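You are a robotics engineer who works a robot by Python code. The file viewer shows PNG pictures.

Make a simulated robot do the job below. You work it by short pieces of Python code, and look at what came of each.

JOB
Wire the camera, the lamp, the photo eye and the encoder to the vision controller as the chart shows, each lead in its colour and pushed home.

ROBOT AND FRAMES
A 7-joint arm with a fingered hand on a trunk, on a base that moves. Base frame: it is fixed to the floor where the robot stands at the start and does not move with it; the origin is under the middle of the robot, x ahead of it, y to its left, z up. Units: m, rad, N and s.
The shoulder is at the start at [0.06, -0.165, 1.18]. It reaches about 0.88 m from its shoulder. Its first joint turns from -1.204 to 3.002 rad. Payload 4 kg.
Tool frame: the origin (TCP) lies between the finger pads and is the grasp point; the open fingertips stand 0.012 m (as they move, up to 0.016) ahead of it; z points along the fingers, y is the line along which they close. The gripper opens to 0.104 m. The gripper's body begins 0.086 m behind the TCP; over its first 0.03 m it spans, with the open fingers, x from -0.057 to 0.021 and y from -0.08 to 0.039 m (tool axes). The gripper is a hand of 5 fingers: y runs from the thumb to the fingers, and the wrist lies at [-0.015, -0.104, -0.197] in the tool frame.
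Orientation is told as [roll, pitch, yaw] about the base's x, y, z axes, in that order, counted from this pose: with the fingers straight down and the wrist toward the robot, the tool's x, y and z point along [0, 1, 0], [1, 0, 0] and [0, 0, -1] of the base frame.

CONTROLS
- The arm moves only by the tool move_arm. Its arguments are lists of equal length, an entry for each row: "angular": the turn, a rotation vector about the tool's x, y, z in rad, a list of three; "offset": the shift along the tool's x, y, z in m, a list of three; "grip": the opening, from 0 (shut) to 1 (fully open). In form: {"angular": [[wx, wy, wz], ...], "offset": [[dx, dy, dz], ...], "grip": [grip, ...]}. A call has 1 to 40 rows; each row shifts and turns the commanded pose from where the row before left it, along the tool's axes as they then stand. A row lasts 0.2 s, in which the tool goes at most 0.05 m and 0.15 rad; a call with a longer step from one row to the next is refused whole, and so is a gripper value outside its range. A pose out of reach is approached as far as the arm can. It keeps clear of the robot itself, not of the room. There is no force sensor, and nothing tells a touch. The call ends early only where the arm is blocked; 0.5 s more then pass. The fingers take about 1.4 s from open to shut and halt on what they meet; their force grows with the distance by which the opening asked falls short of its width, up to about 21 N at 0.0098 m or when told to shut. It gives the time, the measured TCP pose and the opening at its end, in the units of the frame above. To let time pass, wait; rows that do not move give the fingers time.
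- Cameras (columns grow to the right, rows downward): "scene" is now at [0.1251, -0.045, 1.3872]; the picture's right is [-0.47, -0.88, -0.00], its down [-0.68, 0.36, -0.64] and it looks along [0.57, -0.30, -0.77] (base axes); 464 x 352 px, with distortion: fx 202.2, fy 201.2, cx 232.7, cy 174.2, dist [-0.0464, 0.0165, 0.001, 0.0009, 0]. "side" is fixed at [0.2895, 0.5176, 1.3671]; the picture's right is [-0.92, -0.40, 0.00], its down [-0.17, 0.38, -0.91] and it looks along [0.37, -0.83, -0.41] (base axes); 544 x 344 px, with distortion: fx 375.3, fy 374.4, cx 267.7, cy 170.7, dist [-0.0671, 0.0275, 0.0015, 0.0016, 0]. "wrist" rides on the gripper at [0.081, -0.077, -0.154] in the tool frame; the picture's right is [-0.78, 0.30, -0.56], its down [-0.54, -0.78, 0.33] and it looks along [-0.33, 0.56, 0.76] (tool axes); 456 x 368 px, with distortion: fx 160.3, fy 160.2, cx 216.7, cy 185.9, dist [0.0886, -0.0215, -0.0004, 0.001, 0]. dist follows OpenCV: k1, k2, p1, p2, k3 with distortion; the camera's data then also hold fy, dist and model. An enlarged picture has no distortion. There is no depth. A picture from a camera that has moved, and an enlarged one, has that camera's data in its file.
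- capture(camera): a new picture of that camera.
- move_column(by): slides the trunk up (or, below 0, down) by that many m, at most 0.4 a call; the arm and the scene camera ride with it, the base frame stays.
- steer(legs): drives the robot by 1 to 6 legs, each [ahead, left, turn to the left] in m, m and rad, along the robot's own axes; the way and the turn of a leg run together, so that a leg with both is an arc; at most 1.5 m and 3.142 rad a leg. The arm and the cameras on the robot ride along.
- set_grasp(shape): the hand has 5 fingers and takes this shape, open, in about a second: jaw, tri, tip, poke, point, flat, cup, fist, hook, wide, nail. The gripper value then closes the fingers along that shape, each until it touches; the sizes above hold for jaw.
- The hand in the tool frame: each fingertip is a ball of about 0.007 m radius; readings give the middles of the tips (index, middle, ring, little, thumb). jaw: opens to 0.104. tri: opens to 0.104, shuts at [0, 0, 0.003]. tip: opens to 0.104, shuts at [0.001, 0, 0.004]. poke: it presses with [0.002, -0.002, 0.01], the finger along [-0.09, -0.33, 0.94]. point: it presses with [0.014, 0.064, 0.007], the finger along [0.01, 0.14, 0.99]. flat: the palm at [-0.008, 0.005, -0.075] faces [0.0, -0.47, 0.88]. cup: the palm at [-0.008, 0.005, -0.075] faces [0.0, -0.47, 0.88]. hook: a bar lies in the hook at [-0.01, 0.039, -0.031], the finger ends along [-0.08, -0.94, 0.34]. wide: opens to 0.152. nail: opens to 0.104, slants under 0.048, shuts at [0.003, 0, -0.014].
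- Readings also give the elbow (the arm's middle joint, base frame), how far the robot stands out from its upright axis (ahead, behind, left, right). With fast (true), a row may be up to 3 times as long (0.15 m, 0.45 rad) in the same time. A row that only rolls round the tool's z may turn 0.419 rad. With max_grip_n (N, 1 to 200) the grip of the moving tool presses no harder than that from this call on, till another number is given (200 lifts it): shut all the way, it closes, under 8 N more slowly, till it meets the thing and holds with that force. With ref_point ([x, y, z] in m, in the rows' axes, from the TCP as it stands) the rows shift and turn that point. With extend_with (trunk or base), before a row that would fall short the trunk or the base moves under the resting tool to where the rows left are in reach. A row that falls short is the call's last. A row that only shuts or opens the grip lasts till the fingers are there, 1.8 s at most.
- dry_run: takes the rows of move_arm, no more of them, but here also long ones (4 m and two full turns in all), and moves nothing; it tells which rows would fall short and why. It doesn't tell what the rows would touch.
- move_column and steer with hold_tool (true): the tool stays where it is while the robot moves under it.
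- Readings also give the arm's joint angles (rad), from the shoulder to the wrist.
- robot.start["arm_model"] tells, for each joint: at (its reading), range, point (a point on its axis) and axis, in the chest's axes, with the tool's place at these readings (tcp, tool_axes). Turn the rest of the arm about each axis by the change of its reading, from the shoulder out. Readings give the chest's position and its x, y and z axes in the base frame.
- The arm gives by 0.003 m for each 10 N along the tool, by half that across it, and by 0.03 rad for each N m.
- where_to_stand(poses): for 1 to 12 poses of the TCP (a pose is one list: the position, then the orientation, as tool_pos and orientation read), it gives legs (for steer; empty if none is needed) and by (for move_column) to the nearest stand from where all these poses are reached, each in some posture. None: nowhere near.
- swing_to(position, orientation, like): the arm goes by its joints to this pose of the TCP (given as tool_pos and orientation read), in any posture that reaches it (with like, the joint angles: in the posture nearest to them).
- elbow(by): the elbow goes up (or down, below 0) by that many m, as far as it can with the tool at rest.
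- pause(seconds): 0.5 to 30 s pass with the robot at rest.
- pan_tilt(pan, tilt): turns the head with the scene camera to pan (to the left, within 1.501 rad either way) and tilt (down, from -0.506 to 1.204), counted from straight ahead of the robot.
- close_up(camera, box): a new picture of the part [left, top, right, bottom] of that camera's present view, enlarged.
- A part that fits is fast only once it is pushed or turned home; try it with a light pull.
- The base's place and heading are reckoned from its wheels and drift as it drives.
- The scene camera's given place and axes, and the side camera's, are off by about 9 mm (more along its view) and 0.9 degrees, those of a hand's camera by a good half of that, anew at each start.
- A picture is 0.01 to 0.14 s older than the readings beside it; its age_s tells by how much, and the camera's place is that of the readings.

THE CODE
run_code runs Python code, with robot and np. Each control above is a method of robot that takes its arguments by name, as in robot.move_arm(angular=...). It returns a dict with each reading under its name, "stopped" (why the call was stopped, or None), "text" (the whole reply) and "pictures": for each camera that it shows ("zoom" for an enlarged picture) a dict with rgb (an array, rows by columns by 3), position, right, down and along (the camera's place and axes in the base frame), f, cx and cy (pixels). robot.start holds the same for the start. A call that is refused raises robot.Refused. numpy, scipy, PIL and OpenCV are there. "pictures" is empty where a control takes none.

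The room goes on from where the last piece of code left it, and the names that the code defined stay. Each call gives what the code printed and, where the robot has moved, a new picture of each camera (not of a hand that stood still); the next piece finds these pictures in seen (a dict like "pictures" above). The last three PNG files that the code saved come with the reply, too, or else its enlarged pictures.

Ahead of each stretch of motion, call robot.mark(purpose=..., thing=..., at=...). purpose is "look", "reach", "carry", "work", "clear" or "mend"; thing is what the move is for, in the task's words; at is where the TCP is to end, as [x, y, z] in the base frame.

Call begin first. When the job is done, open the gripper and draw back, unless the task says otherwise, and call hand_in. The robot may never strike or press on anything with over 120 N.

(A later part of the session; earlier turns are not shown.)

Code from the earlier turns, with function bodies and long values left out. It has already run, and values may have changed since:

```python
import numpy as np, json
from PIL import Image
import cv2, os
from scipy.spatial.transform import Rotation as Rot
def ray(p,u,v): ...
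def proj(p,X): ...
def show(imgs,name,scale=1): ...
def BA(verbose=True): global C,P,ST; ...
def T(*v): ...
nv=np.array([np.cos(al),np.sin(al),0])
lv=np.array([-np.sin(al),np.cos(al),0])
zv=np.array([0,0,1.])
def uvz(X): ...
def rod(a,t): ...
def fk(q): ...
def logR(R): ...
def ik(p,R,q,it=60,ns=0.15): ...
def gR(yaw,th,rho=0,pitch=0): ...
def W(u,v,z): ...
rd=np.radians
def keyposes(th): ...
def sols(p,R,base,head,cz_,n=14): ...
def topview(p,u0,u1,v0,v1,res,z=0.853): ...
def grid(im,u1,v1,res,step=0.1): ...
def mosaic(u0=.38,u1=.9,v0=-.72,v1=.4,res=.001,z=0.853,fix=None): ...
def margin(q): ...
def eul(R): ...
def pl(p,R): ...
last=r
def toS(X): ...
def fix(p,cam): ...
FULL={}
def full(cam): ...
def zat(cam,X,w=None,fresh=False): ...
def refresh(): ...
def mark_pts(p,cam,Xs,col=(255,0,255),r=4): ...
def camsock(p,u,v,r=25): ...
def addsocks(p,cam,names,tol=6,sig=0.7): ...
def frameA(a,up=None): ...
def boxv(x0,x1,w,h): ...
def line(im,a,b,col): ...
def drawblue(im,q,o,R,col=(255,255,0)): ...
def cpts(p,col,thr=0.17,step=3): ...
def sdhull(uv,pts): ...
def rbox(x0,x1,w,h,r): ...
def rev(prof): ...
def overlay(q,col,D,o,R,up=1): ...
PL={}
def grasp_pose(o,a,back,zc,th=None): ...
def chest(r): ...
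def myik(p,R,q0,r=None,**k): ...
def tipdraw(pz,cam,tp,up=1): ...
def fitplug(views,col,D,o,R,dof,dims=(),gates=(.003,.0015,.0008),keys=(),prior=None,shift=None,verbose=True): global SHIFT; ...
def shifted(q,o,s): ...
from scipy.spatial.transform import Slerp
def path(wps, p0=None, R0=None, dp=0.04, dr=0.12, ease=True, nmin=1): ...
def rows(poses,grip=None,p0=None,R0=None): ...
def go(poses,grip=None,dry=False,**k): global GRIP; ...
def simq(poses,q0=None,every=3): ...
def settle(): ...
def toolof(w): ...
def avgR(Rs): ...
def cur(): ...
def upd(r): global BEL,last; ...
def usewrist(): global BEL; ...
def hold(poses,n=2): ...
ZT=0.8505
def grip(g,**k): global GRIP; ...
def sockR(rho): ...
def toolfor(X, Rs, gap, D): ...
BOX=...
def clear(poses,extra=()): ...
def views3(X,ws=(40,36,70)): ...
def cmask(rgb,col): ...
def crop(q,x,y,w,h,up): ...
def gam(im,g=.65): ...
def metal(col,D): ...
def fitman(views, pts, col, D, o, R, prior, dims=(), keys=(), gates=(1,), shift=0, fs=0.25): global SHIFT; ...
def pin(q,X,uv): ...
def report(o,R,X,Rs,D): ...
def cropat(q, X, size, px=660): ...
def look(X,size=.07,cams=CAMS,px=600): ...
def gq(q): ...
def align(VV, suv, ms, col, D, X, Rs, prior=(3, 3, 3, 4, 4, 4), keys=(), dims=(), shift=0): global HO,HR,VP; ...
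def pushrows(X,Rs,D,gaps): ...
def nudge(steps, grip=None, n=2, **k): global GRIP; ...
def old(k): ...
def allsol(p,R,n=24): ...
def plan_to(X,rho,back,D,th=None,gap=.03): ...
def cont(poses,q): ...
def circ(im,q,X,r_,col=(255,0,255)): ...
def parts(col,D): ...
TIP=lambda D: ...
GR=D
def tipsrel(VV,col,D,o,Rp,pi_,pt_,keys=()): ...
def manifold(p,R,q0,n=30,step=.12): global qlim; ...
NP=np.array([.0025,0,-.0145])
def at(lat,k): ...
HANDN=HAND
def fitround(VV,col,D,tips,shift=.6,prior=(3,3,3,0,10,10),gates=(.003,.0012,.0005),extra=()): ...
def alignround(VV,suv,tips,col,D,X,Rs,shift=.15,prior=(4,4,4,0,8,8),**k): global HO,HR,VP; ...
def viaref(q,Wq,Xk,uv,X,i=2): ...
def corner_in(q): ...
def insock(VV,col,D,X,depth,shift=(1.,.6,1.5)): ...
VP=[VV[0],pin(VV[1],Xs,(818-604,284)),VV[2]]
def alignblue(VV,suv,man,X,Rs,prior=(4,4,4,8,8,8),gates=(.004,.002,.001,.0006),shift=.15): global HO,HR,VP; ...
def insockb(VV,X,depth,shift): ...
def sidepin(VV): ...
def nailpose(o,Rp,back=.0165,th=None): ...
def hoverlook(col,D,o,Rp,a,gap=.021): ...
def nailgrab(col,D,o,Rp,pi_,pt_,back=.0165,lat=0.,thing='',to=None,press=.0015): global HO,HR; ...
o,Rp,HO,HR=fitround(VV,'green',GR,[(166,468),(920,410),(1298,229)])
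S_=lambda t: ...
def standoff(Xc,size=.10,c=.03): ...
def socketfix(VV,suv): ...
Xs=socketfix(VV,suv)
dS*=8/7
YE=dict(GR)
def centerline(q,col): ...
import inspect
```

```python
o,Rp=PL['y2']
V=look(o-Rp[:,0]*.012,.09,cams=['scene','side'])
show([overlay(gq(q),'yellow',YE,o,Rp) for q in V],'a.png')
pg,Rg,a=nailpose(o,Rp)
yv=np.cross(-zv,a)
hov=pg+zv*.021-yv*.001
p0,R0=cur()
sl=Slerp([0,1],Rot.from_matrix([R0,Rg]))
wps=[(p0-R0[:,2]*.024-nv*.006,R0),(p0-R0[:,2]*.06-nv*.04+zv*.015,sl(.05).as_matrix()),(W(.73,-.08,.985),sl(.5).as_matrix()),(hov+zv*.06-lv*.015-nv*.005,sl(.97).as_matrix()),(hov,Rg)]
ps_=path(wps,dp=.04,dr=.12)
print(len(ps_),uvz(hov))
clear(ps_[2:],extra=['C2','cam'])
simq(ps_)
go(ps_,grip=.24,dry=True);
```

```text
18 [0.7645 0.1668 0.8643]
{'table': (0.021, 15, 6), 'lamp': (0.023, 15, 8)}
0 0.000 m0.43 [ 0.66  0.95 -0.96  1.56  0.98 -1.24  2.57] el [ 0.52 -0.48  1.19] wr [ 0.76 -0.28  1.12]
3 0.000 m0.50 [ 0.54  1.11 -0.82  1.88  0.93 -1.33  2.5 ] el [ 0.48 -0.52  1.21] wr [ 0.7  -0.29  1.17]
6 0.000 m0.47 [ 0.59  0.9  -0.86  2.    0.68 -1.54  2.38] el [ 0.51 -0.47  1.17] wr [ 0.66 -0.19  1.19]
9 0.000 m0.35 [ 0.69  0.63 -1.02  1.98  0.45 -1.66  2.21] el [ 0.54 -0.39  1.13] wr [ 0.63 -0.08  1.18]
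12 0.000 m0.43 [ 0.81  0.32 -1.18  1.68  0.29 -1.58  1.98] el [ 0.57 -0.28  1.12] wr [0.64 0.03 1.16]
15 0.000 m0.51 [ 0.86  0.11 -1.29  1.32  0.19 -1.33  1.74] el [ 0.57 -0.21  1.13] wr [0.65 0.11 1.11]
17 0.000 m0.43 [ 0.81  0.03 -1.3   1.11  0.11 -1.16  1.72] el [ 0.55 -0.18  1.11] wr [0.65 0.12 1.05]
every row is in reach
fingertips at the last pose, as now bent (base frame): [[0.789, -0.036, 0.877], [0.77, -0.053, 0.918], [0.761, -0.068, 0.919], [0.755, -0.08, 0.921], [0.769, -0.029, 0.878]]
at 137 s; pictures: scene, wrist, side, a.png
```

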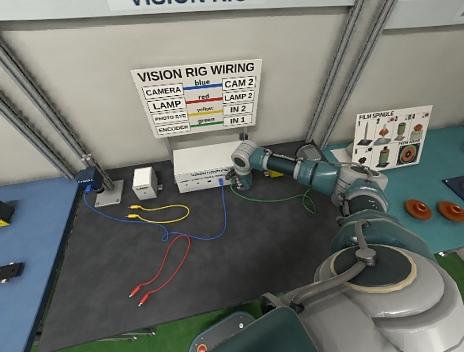

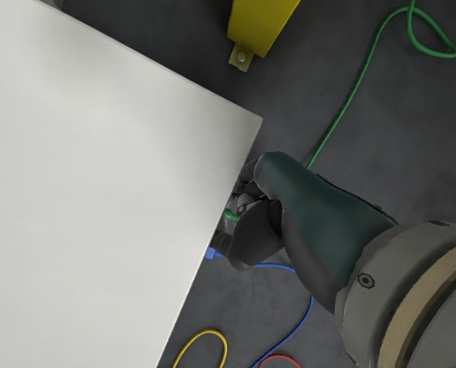

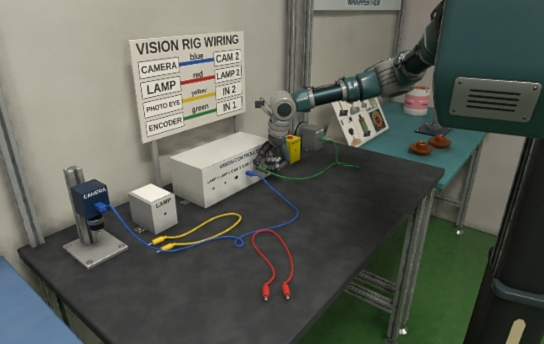

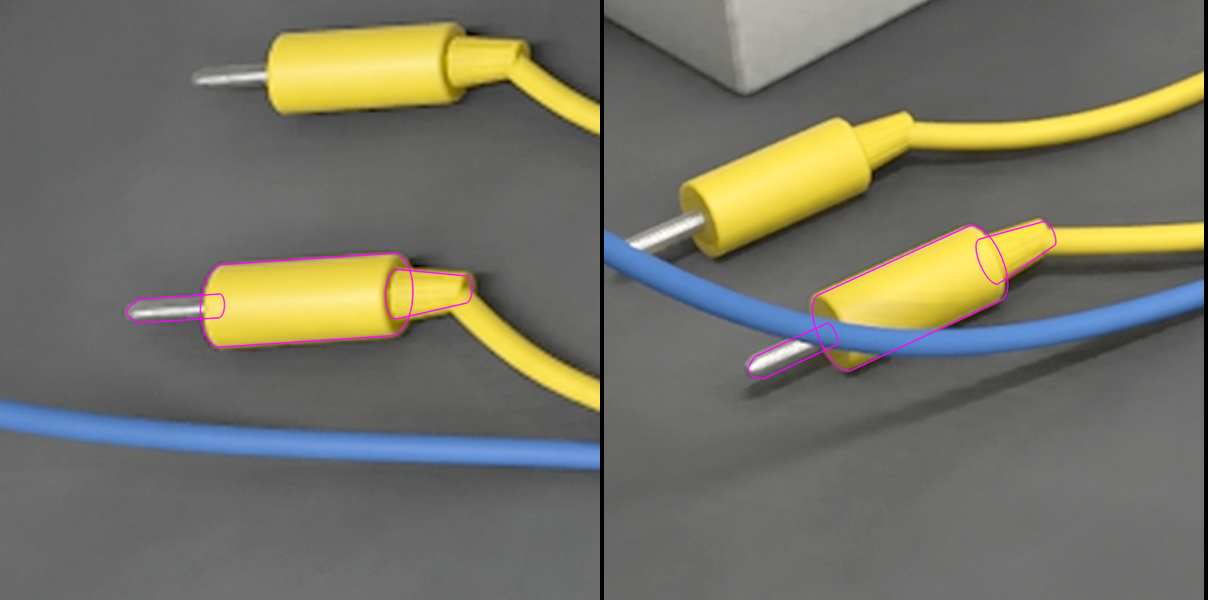

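```python
robot.mark(purpose='clear',thing='green plug in IN 1',at=[float(x) for x in wps[1][0]])
r=robot.move_arm(angular=[[0,0,0]],offset=[[0,0,0]],grip=[.24]);GRIP=.24
p0,R0=cur()
go(ps_[:4],grip=.24)
V=look(toS(P['I1'])-nv*.012,.07);show([gam(q['rgb']) for q in V],'b.png')
```

```text
t=139.6 stopped: None tcp(uvz) [ 0.7654 -0.2502  0.9629] gap 0.0261 q [0.677, 1.14, -1.0, 1.878, 0.962, -1.292, 2.562] chest z 1.3455
   err mm [-0.3  2.3  0.8] rad [ 0.0009  0.0032 -0.0046]
at 140 s; pictures: scene, wrist, side, b.png
```

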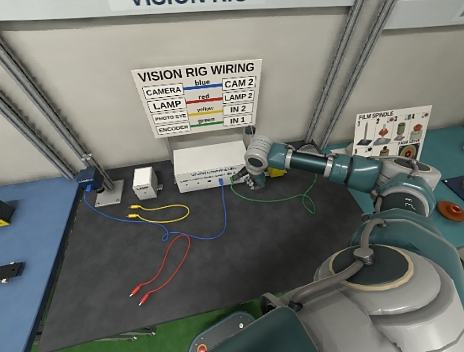

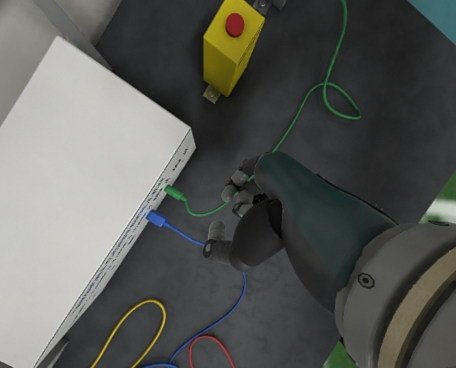

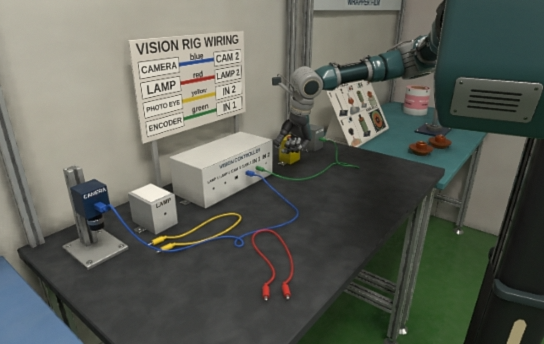

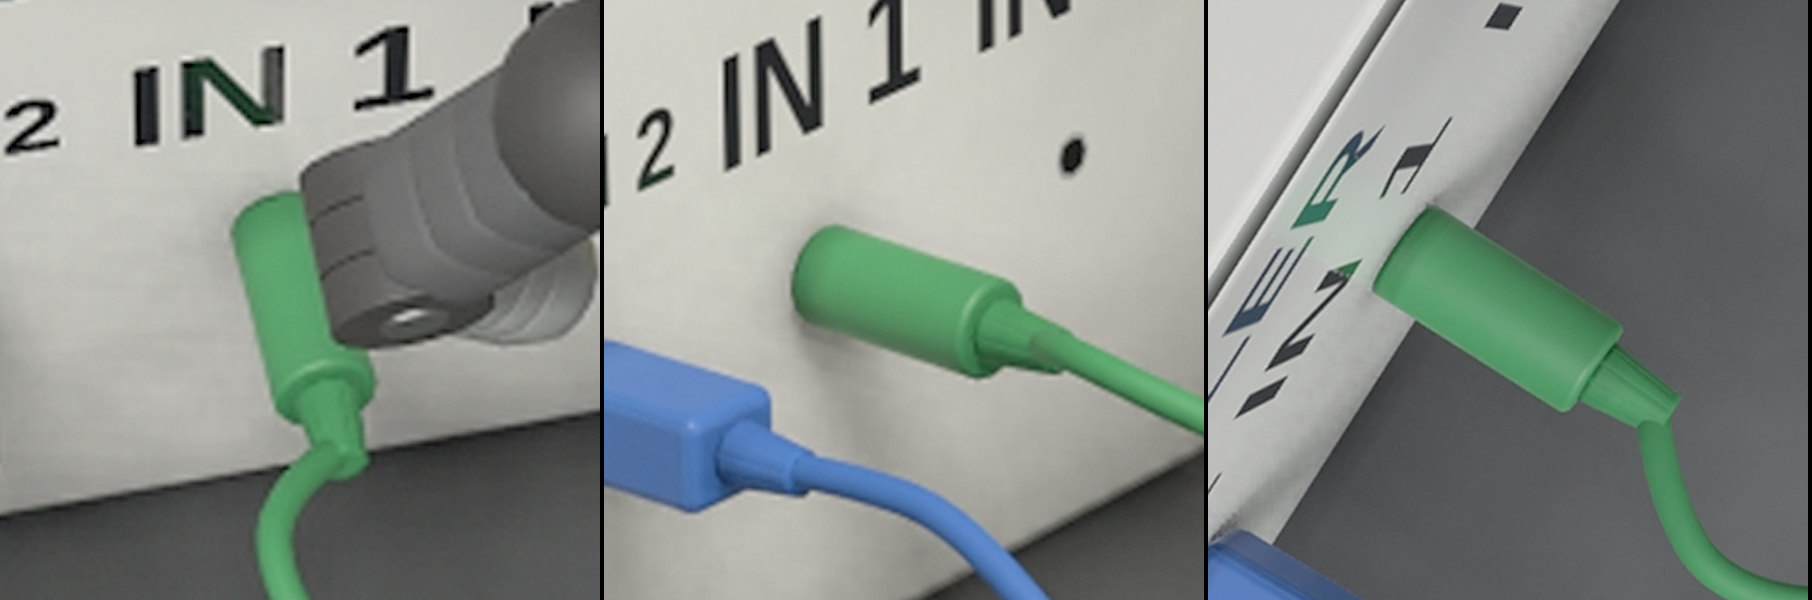

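```python
robot.mark(purpose='reach',thing='yellow plug (for the photo eye)',at=[float(x) for x in pg])
ps_=path(wps[2:],dp=.04,dr=.12)
clear(ps_)
go(hold(ps_,1),grip=.175)
VV=hoverlook('yellow',YE,o,Rp,a)
```

```text
{'table': (0.021, 13, 6), 'lamp': (0.023, 13, 8)}
t=143.6 stopped: None tcp(uvz) [0.7621 0.1658 0.8616] gap 0.0182 q [0.96, 0.045, -1.583, 1.103, 0.298, -1.119, 1.908] chest z 1.3473
   err mm [-2.6 -0.3 -2.7] rad [-0.0005 -0.0002  0.0004]
at 144 s; pictures: scene, wrist, side, a.png
```

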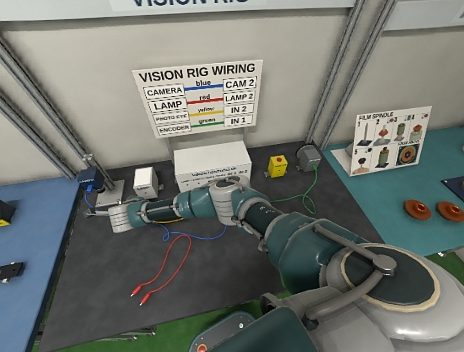

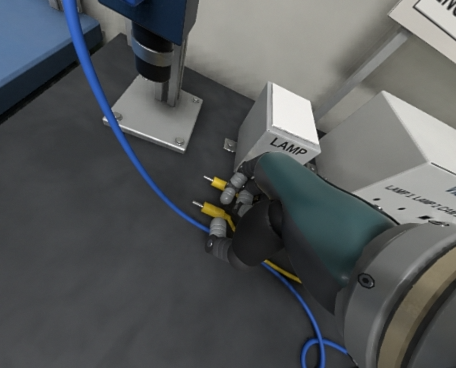

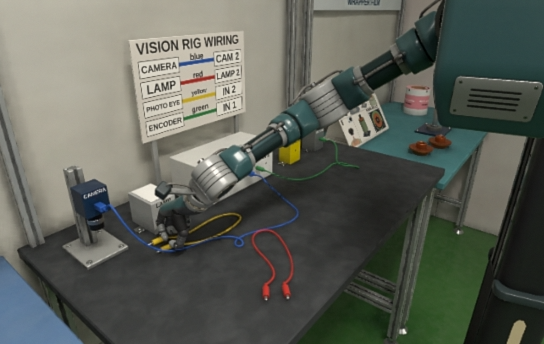

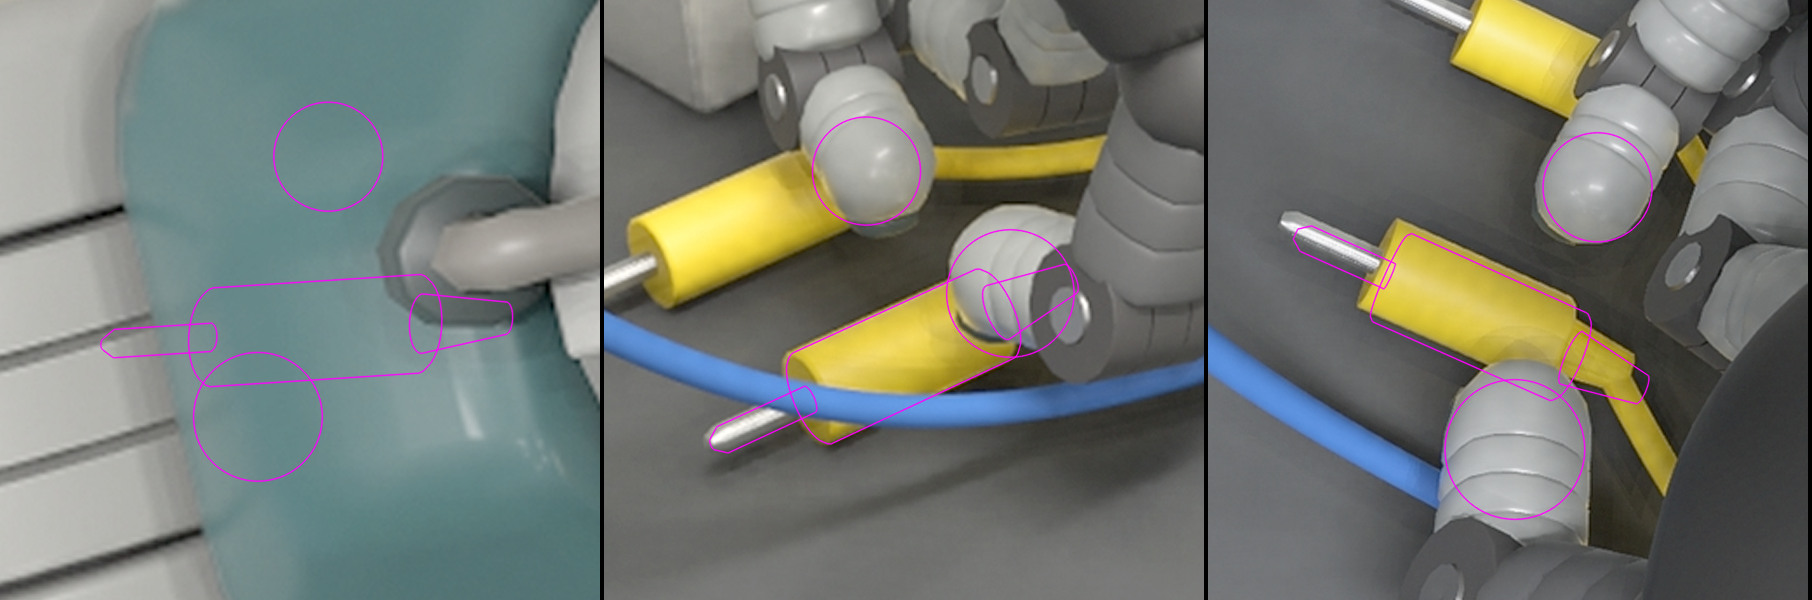

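```python
pi_=[None,(877,167),(1594,187)];pt_=[None,(1008,266),(1521,423)]
VV[0]=dict(VV[0],rgb=np.zeros_like(VV[0]['rgb']))
o2,R2,(Xi,Xt)=tipsrel(VV,'yellow',YE,o,Rp,pi_,pt_)
print(uvz(o2),uvz(o),np.degrees(np.arctan2(R2[1,0],R2[0,0])),np.degrees(np.arcsin(R2[2,0])))
ims=[]
for q,s in zip(VV[1:],SHIFT[1:]):
    q=shifted(q,o2,s);im=overlay(gq(q),'yellow',YE,o2,R2);circ(im,q,Xi,.007);circ(im,q,Xt,.0078);ims.append(im)
show(ims,'a.png');print(last['fingertips'])
```

```text
fit [(0, 0), (160, 0.29), (254, 0.26)] sd [0.41 0.61 0.7  0.75 0.62] shift [[0.0, 0.0], [0.9, 0.7], [0.1, -1.1]]
tip in plug frame mm [-19.2 -12.   18.8] [0. 0.]
tip in plug frame mm [-19.2  19.9  20.3] [0.3 0.3]
[0.7665 0.1839 0.8608] [0.7677 0.1816 0.858 ] 67.09901656238694 -1.083492888416753
[[0.0029, 0.0171, -0.014], [-0.0085, -0.0039, -0.0479], [-0.0254, -0.007, -0.0562], [-0.0358, -0.0081, -0.0618], [0.0028, -0.0172, -0.0152]]
at 144 s; pictures: a.png
```

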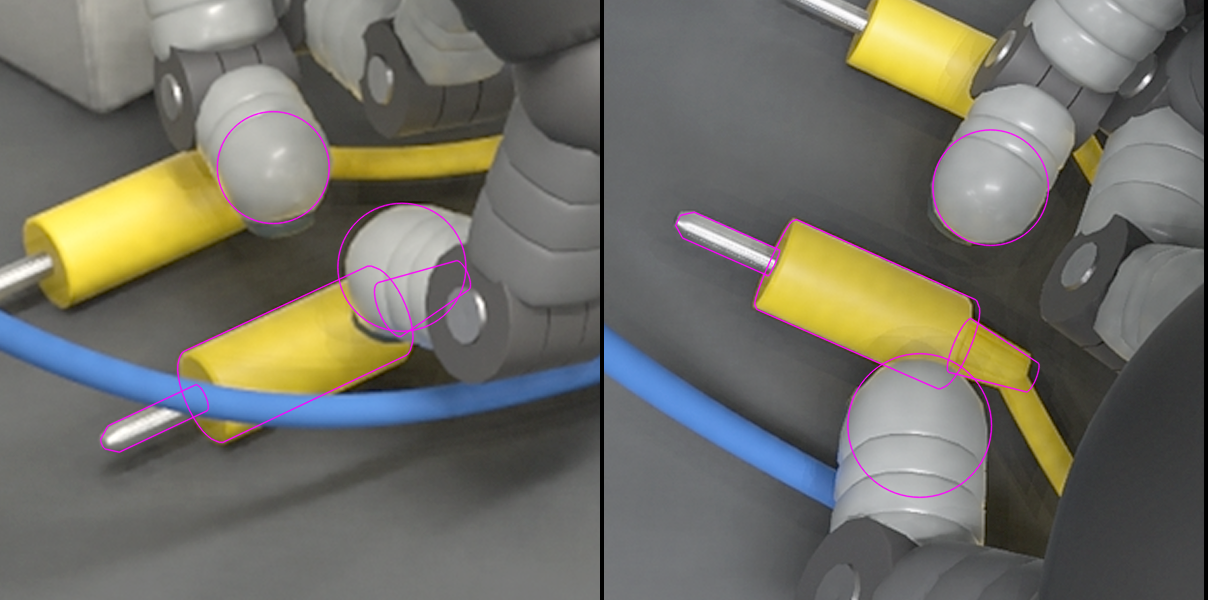

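```python
pt_=[None,(1013,271),(1519,432)]
Xc=toS(P['pe'])
VV=nailgrab('yellow',YE,o,Rp,pi_,pt_,lat=-.002,thing='yellow plug to the photo eye',to=Xc-nv*.05)
```

```text
fit [(0, 0), (160, 0.29), (254, 0.26)] sd [0.41 0.61 0.7  0.75 0.62] shift [[0.0, 0.0], [0.9, 0.7], [0.1, -1.1]]
tip in plug frame mm [-19.2 -12.   18.8] [0. 0.]
tip in plug frame mm [-19.4  20.7  19.9] [0.3 0.3]
move [  2.6749   2.0441 -19.2284]
t=144.9 stopped: None tcp(uvz) [0.7641 0.1685 0.8434] gap 0.0184 q [0.935, 0.016, -1.583, 1.025, 0.281, -1.066, 1.904] chest z 1.3473
t=146.3 stopped: None tcp(uvz) [0.7637 0.1683 0.8432] gap 0.0084 q [0.935, 0.016, -1.583, 1.025, 0.281, -1.066, 1.906] chest z 1.3487
   tips [0.0034, 0.0102, -0.0134] [0.0028, -0.013, -0.0166]
t=147.4 stopped: None tcp(uvz) [0.7657 0.1682 0.8657] gap 0.0057 q [0.976, 0.044, -1.59, 1.101, 0.318, -1.119, 1.906] chest z 1.3462
[0.0048, 0.0092, -0.0131] [0.0027, -0.0127, -0.0145]
at 147 s; pictures: scene, wrist, side, a.png
```

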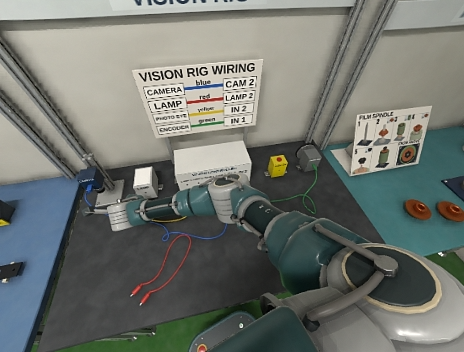

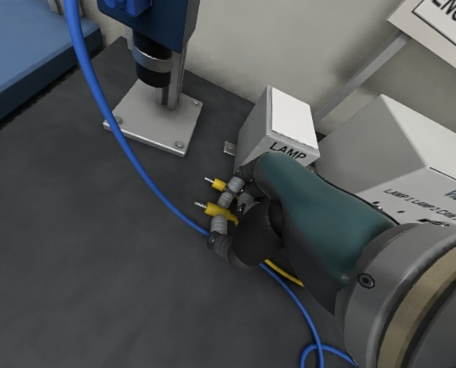

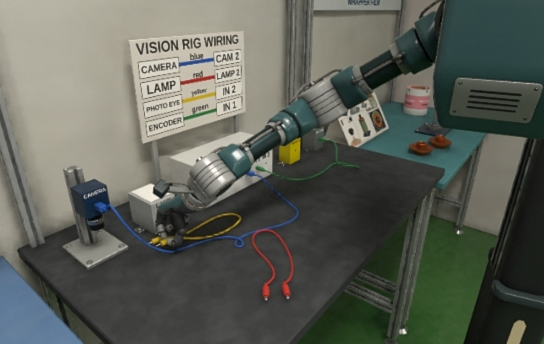

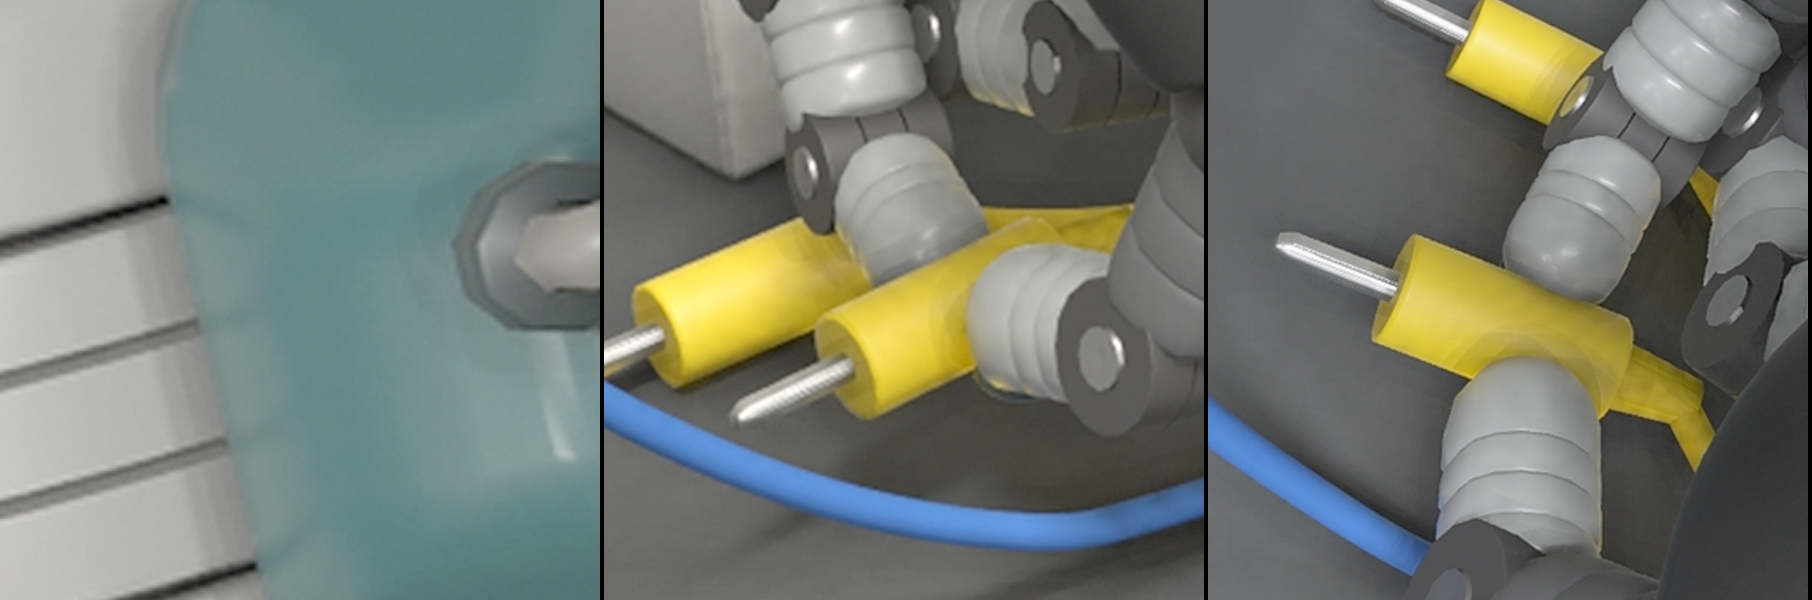

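```python
VV[0]=dict(VV[0],rgb=np.zeros_like(VV[0]['rgb']))
o,Rp,HO,HR=fitround(VV,'yellow',YE,[None,(731,418),(1277,241)])
RS=sockR(rd(35))
pt,Rt=toolfor(Xc,RS,.032,YE)
p0,R0=cur()
sl=Slerp([0,1],Rot.from_matrix([R0,Rt]))
wps=[(p0+zv*.045-nv*.012-lv*.01,sl(.03).as_matrix()),(W(.66,-.08,.97),sl(.45).as_matrix()),(W(.67,-.33,.96),sl(.85).as_matrix()),(pt-nv*.045+zv*.02,Rt),(pt,Rt)]
ps_=path(wps,dp=.035,dr=.11);print(len(ps_),uvz(pt))
clear(ps_,extra=['C2','I1','enc']);simq(ps_)
go(ps_,dry=True);
```

```text
fit [(0, 0), (84, 0.32), (290, 0.24)] sd [0.43 0.64 0.71 0.62 0.5 ] shift [[0.0, -0.0], [0.8, 0.3], [-0.5, -0.4]]
in hand [ 0.0199 -0.005  -0.0109] axis [ 0.9475 -0.0396  0.3174] theta 18.5 yaw -2.3
23 [ 0.7801 -0.4399  0.8782]
{'table': (0.012, 22, 7), 'lamp': (0.026, 0, 8)}
0 0.000 m0.49 [ 0.96  0.09 -1.52  1.21  0.29 -1.2   1.88] el [ 0.59 -0.19  1.15] wr [0.65 0.12 1.07]
3 0.000 m0.50 [ 0.85  0.24 -1.33  1.58  0.24 -1.51  1.98] el [ 0.58 -0.24  1.13] wr [0.61 0.07 1.13]
6 0.000 m0.29 [ 0.65  0.47 -1.14  1.98  0.21 -1.72  2.12] el [ 0.54 -0.34  1.1 ] wr [ 0.57 -0.02  1.16]
9 0.000 m0.27 [ 0.38  0.7  -0.88  2.22  0.25 -1.74  2.23] el [ 0.47 -0.42  1.1 ] wr [ 0.56 -0.12  1.17]
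12 0.000 m0.21 [ 0.06  0.92 -0.5   2.3   0.41 -1.61  2.33] el [ 0.41 -0.5   1.13] wr [ 0.56 -0.22  1.17]
15 0.000 m0.29 [-0.34  1.03 -0.02  2.23  0.63 -1.42  2.33] el [ 0.35 -0.54  1.18] wr [ 0.58 -0.32  1.17]
18 0.000 m0.57 [-0.4   0.92  0.23  1.95  0.76 -1.36  2.12] el [ 0.32 -0.53  1.15] wr [ 0.62 -0.42  1.14]
21 0.000 m0.71 [-0.11  0.86  0.09  1.55  0.76 -1.3   1.99] el [ 0.37 -0.5   1.13] wr [ 0.69 -0.46  1.1 ]
22 0.000 m0.71 [-0.03  0.84  0.05  1.48  0.74 -1.3   1.97] el [ 0.39 -0.49  1.12] wr [ 0.71 -0.46  1.09]
every row is in reach
fingertips at the last pose, as now bent (base frame): [[0.639, -0.64, 0.885], [0.612, -0.645, 0.923], [0.595, -0.638, 0.926], [0.584, -0.635, 0.928], [0.643, -0.623, 0.899]]
at 147 s; pictures: scene, wrist, side, fit.png
```

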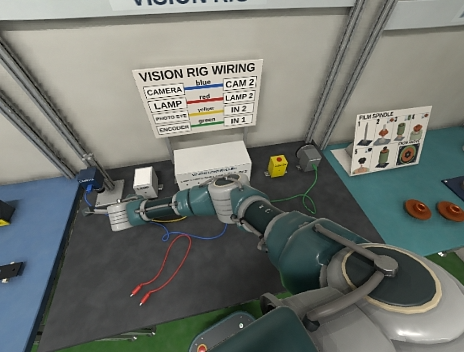

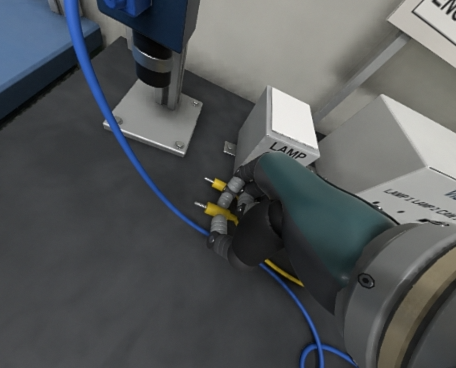

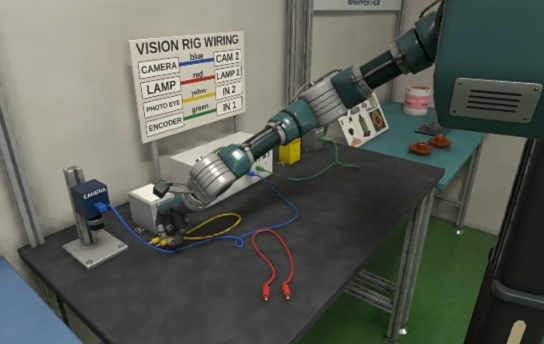

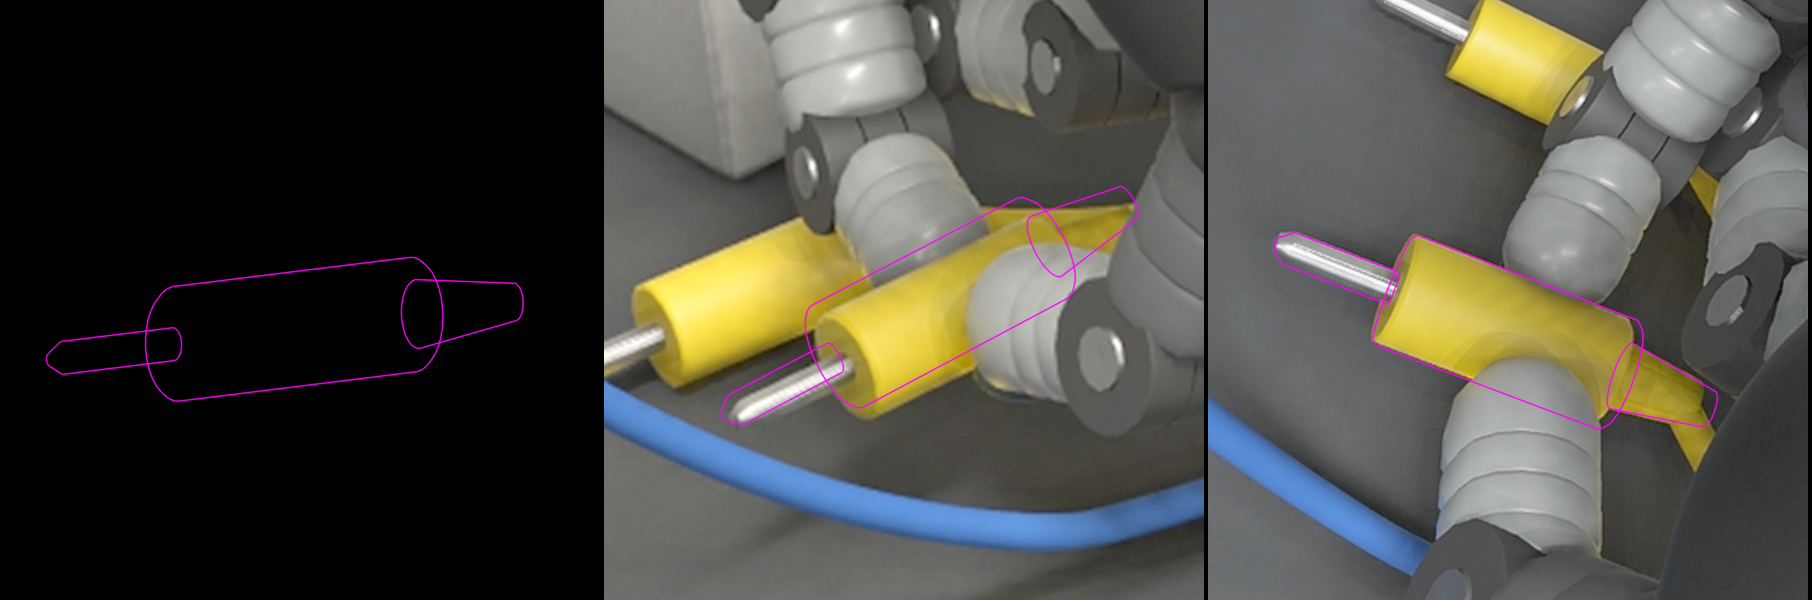

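```python
def cut(q,polys):
    q=dict(q);im=q['rgb'].copy();q['keep']=polys;return q
def cptsk(q,col):
    c=cpts(q,col)
    if 'keep' in q and len(c):
        m=np.zeros(len(c),bool)
        for pl in q['keep']: m|=np.array([cv2.pointPolygonTest(np.array(pl,np.float32),(float(x),float(y)),False)>0 for x,y in c])
        c=c[m]
    return c
p,R=cur()
V=[VV[0],cut(VV[1],[[(200,305),(245,305),(380,250),(365,375),(250,430)],[(270,290),(380,232),(385,245),(275,300)]]),VV[2]]
o,Rp,_=fitman(V,[cptsk(q,'yellow') for q in V],'yellow',YE,p+R@HO,R@HR,(3,3,3,0,10,10),gates=(.004,.002,.001,.0005),shift=.6,keys=[(1,TIP,731-604,418,.25),(2,TIP,1277-1208,241,.25)])
HO,HR=R.T@(o-p),R.T@Rp;print(HO,HR[:,0])
show([overlay(gq(shifted(q,o,s)),'yellow',YE,o,Rp) for q,s in zip(V[1:],SHIFT[1:])],'fit.png')
pt,Rt=toolfor(Xc,RS,.032,YE)
p0,R0=cur()
sl=Slerp([0,1],Rot.from_matrix([R0,Rt]))
wps=[(p0+zv*.045-nv*.012-lv*.01,sl(.03).as_matrix()),(W(.67,-.08,.965),sl(.45).as_matrix()),(W(.675,-.33,.955),sl(.85).as_matrix()),(pt-nv*.045+zv*.022,Rt),(pt+zv*.002,Rt)]
ps_=path(wps,dp=.035,dr=.11);print(len(ps_),uvz(pt))
clear(ps_,extra=['C2','I1','enc'])
```

```text
fit [(0, 0), (117, 0.13), (271, 0.16)] sd [0.46 0.65 0.75 0.79 0.54] shift [[0.0, -0.0], [1.3, 0.7], [-0.3, -1.3]]
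[ 0.0195 -0.0055 -0.0103] [ 0.9611 -0.0365  0.2737]
23 [ 0.7796 -0.4412  0.8791]
{'table': (0.015, 22, 7), 'lamp': (0.026, 0, 8)}
at 147 s; pictures: fit.png
```

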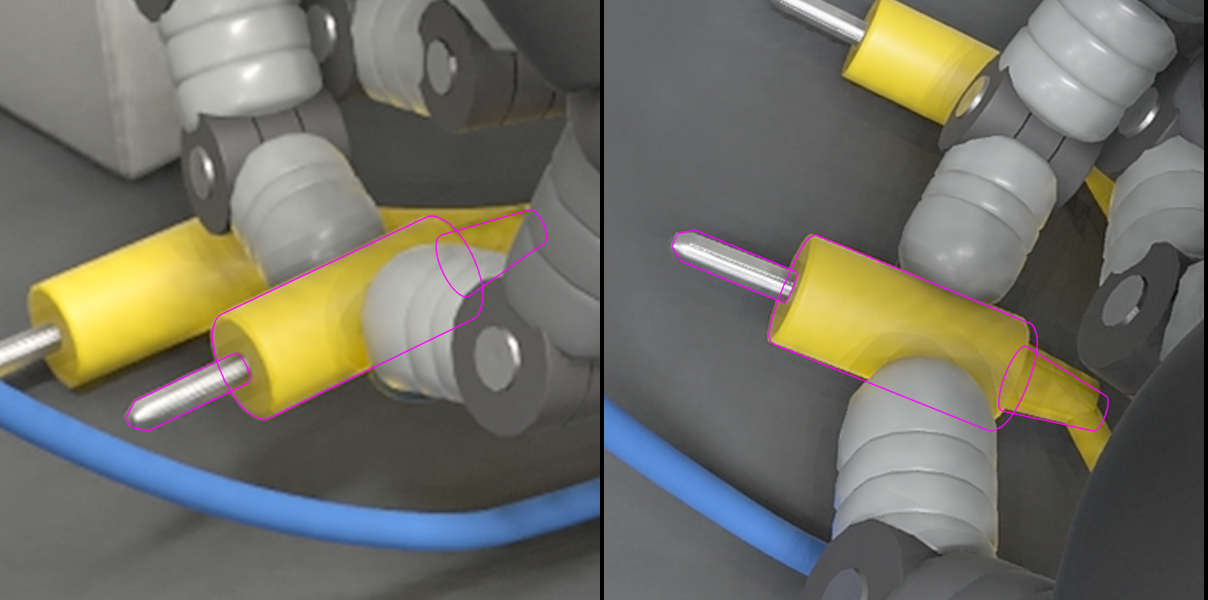

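```python
V0=look(Xc,.07,cams=['scene','side']);show([gam(q['rgb']) for q in V0],'b.png');print([proj(q,Xc)[0].round(1) for q in V0])
go(hold(ps_,1),max_grip_n=12)
VV=standoff(Xc)
```

```text
[array([300., 300.]), array([300., 300.])]
t=153.2 stopped: None tcp(uvz) [ 0.7811 -0.4416  0.8841] gap 0.0049 q [0.632, 1.316, -1.178, 1.482, 1.204, -0.887, 2.286] chest z 1.3447
   err mm [ 1.3 -0.8  3. ] rad [-0.0042  0.0037  0.006 ]
socket predicted [array([236.2, 165.6]), array([756.1, 259.1]), array([1336.6,  229.5])]
at 153 s; pictures: scene, wrist, side, b.png, a.png
```

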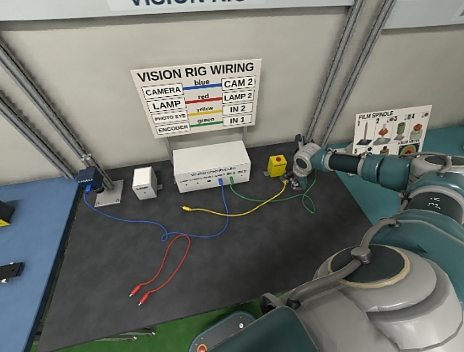

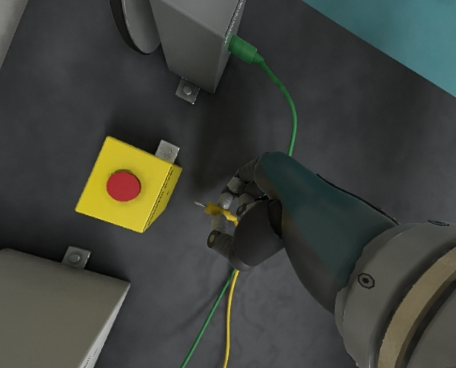

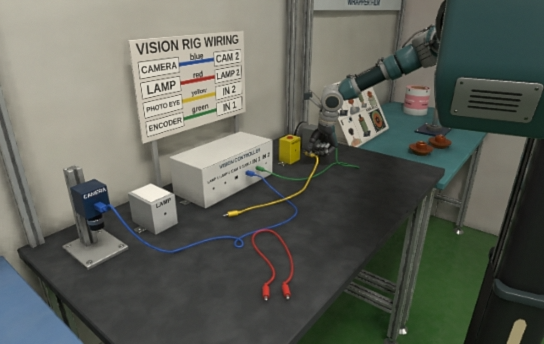

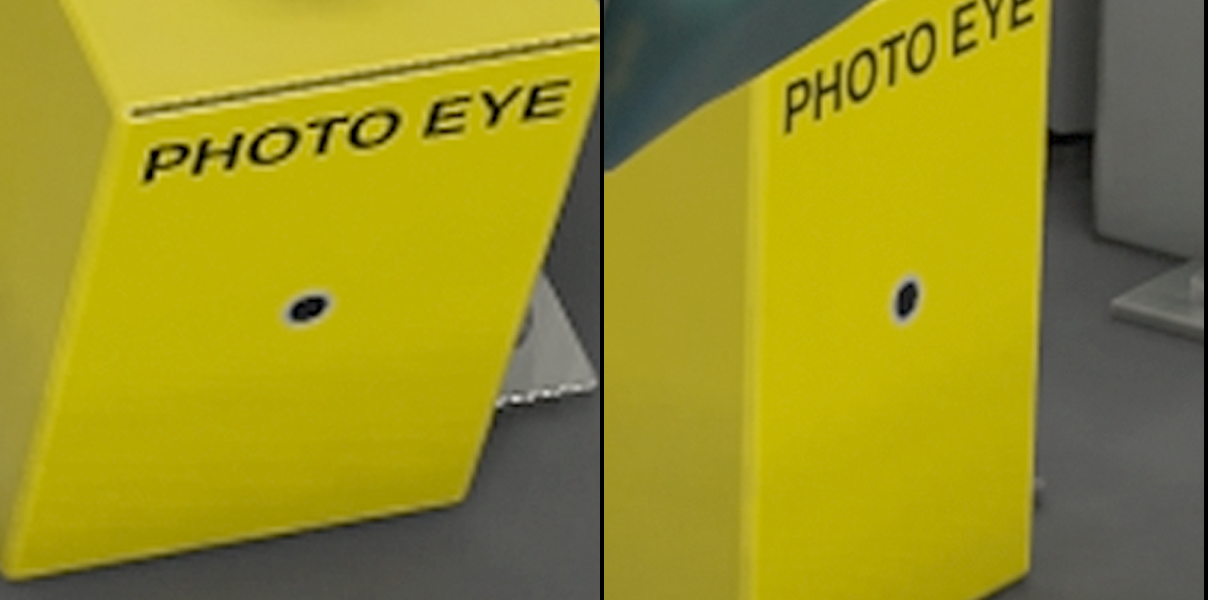

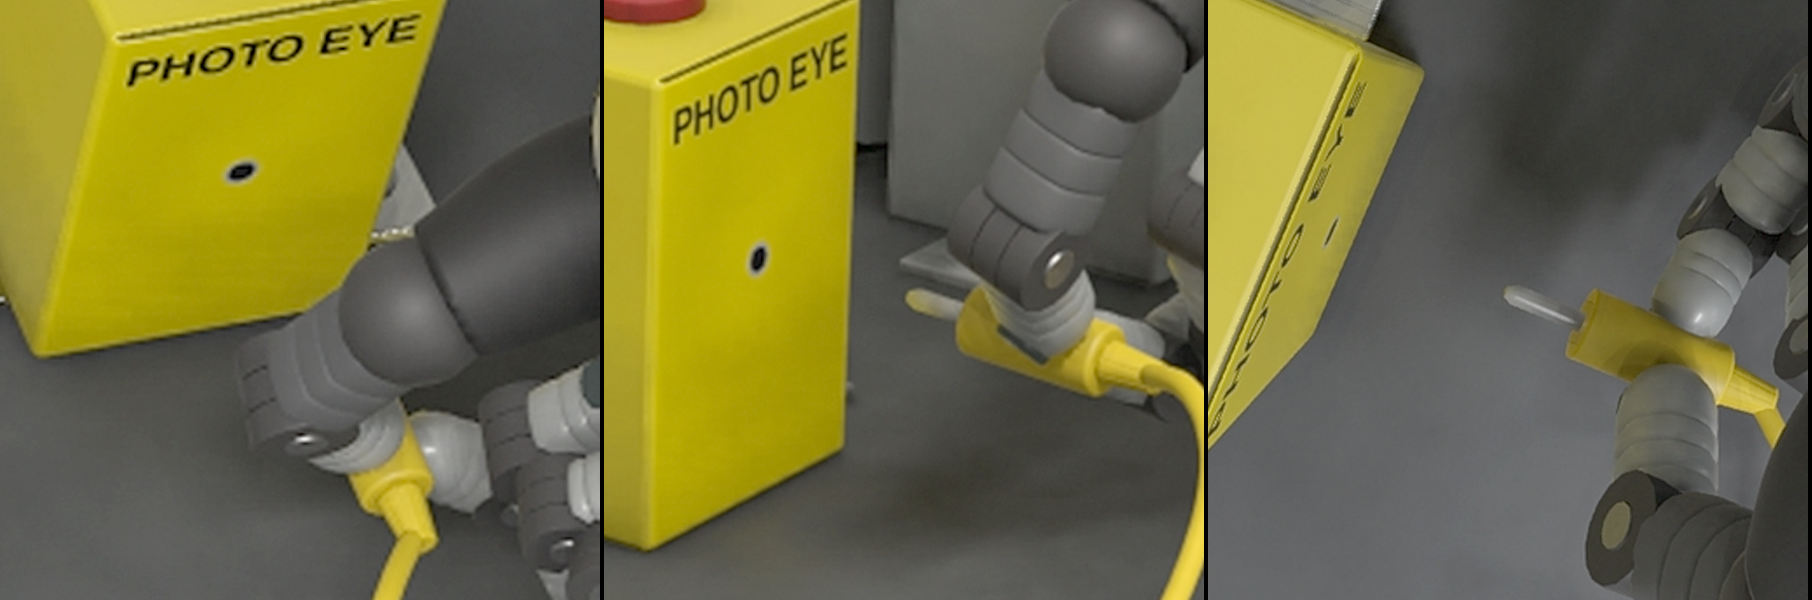

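```python
suv=[(241,171.5),(758.5,259),(1331,233)]
Xs=socketfix(VV,suv)
o,Rp=alignround(VV,suv,[None,(906,296.5),(1504,291)],'yellow',YE,Xs,RS,gates=(.004,.002,.001,.0005))
Wq=VP[2]
V=look(Xs+zv*.03,.09,cams=['wrist']);show([gam(V[0]['rgb'])],'b.png',1.5)
```

```text
socket [ 0.8405 -0.4458  0.8945] [1.1 0.2 1.2]
fit [(84, 0.21), (166, 0.21), (145, 0.26)] sd [0.13 0.17 0.14 0.24 0.29] shift [[-0.1, 0.2], [-0.3, -0.1], [0.3, -0.2]]
in hand [ 0.0188 -0.0012 -0.0064] axis [ 0.9706 -0.0635  0.2321] theta 13.4 yaw -3.6
tip rel. socket (along,left,up) mm [-29.82  -1.63  -0.09] axis yaw/pitch deg [0.2 2.7] rot err [-0.3 -2.7  0.2]
at 153 s; pictures: fit.png, b.png
```

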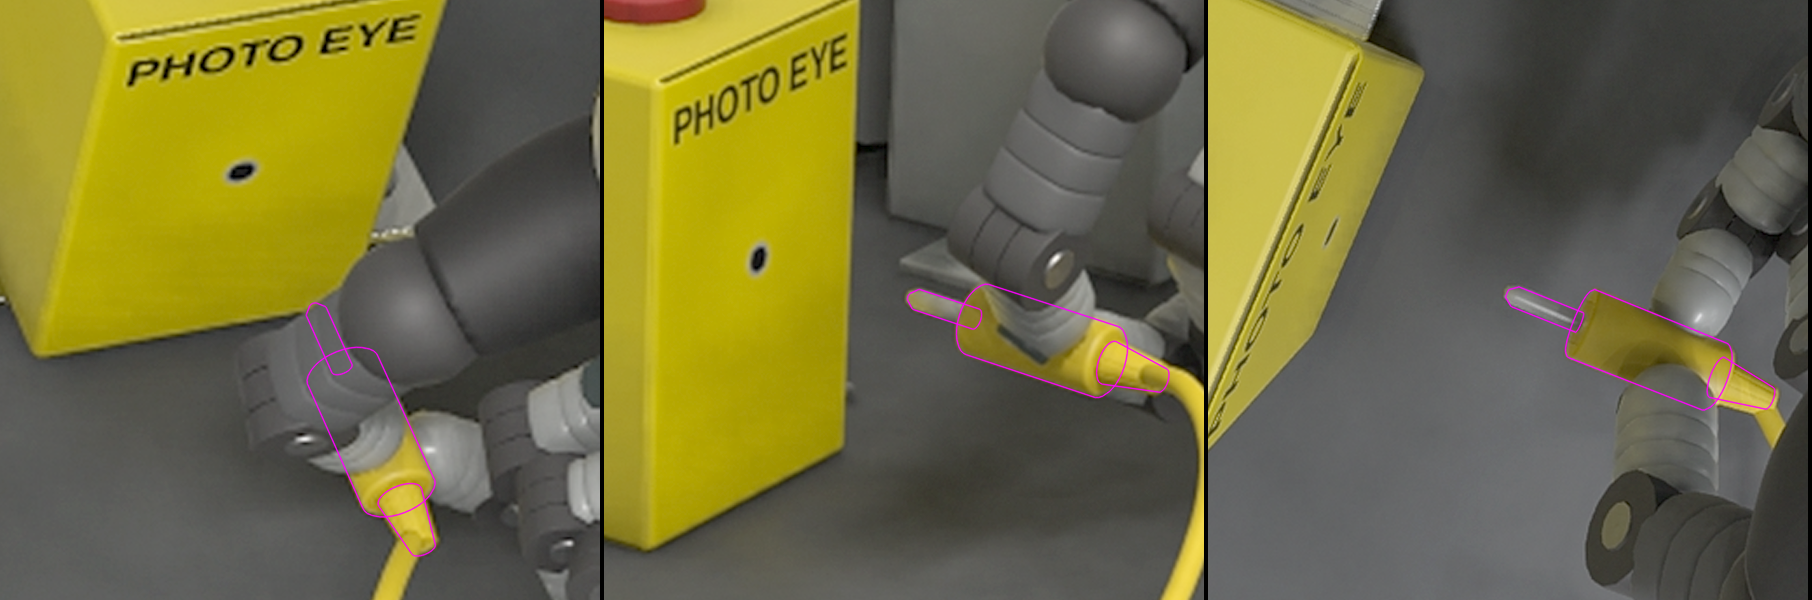

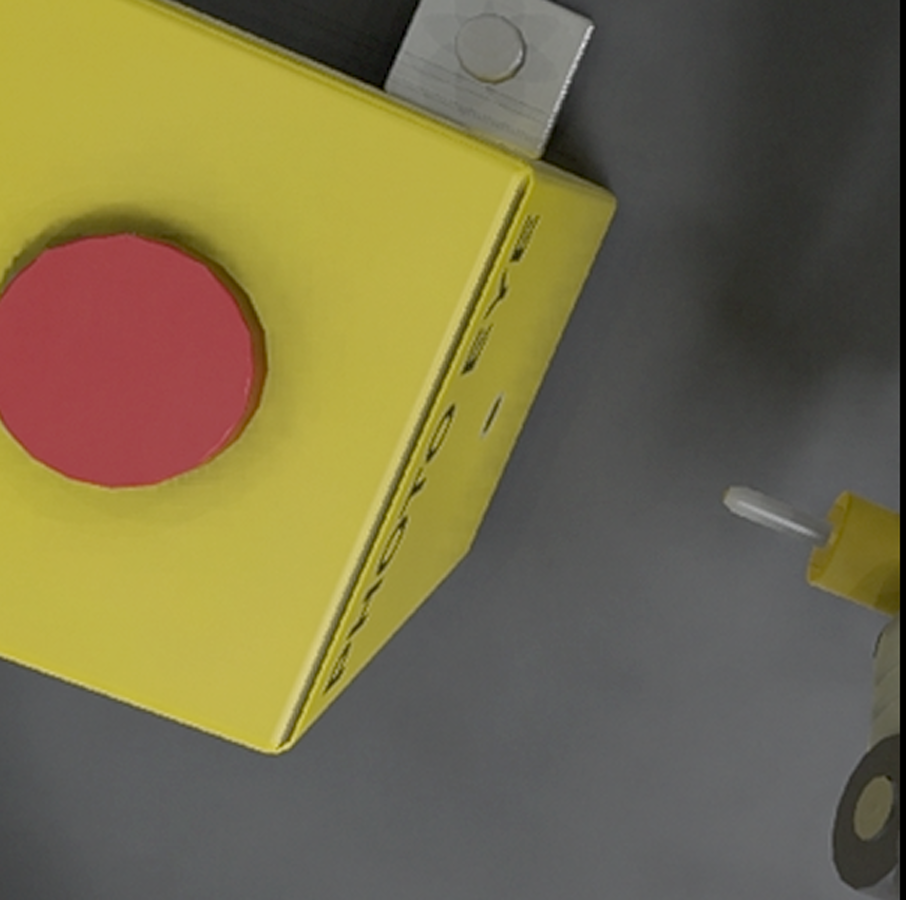

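```python
def repin(qn,q,qp):
    qn=dict(qn);qn['cx']+=(qp['cx']-q['cx'])/q['f']*qn['f'];qn['cy']+=(qp['cy']-q['cy'])/q['f']*qn['f'];return qn
def onplane(q,u,v,n,d):
    o_,d_=ray(q,u,v);return o_+d_*(d-o_@n)/(d_@n)
Xtl=onplane(VP[1],657-604,86,nv,Xs@nv);print('top',uvz(Xtl))
qk=repin(V[0],VV[2],VP[2])
Xk=onplane(qk,529/1.5,168/1.5,zv,Xtl[2]);Xk2=onplane(qk,281/1.5,749/1.5,zv,Xtl[2]);print(uvz(Xk),uvz(Xk2))
robot.mark(purpose='work',thing='yellow plug into the photo eye',at=[float(x) for x in toolfor(Xs,RS,-YE['sl'],YE)[0]])
ps_=path([toolfor(Xs,RS,.004,YE)],dp=.01,nmin=3);clear(ps_)
go(hold(ps_,2),max_grip_n=200)
VV=standoff(Xs,.08,.016)
V=look(Xs+zv*.03,.09,cams=['wrist']);show([gam(V[0]['rgb'])],'b.png',1.5);print(proj(V[0],np.array([Xk,Xk2]))*1.5)
```

```text
top [ 0.8405 -0.4146  0.9341]
[ 0.8421 -0.4755  0.9341] [ 0.8418 -0.4165  0.9341]
{'table': (0.019, 0, 7), 'pe': (0.024, 3, 10)}
t=154.5 stopped: None tcp(uvz) [ 0.8076 -0.4404  0.8838] gap 0.0036 q [0.695, 1.229, -1.152, 1.342, 1.267, -0.988, 2.175] chest z 1.3447
   err mm [ 0.9 -0.8 -1.8] rad [ 0.0055 -0.0003 -0.0012]
socket predicted [array([257.4, 210.3]), array([805.5, 272.7]), array([1396.1,  255.6])]
[[562.779  176.3529]
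 [314.0111 755.819 ]]
at 155 s; pictures: scene, wrist, side, a.png, b.png
```

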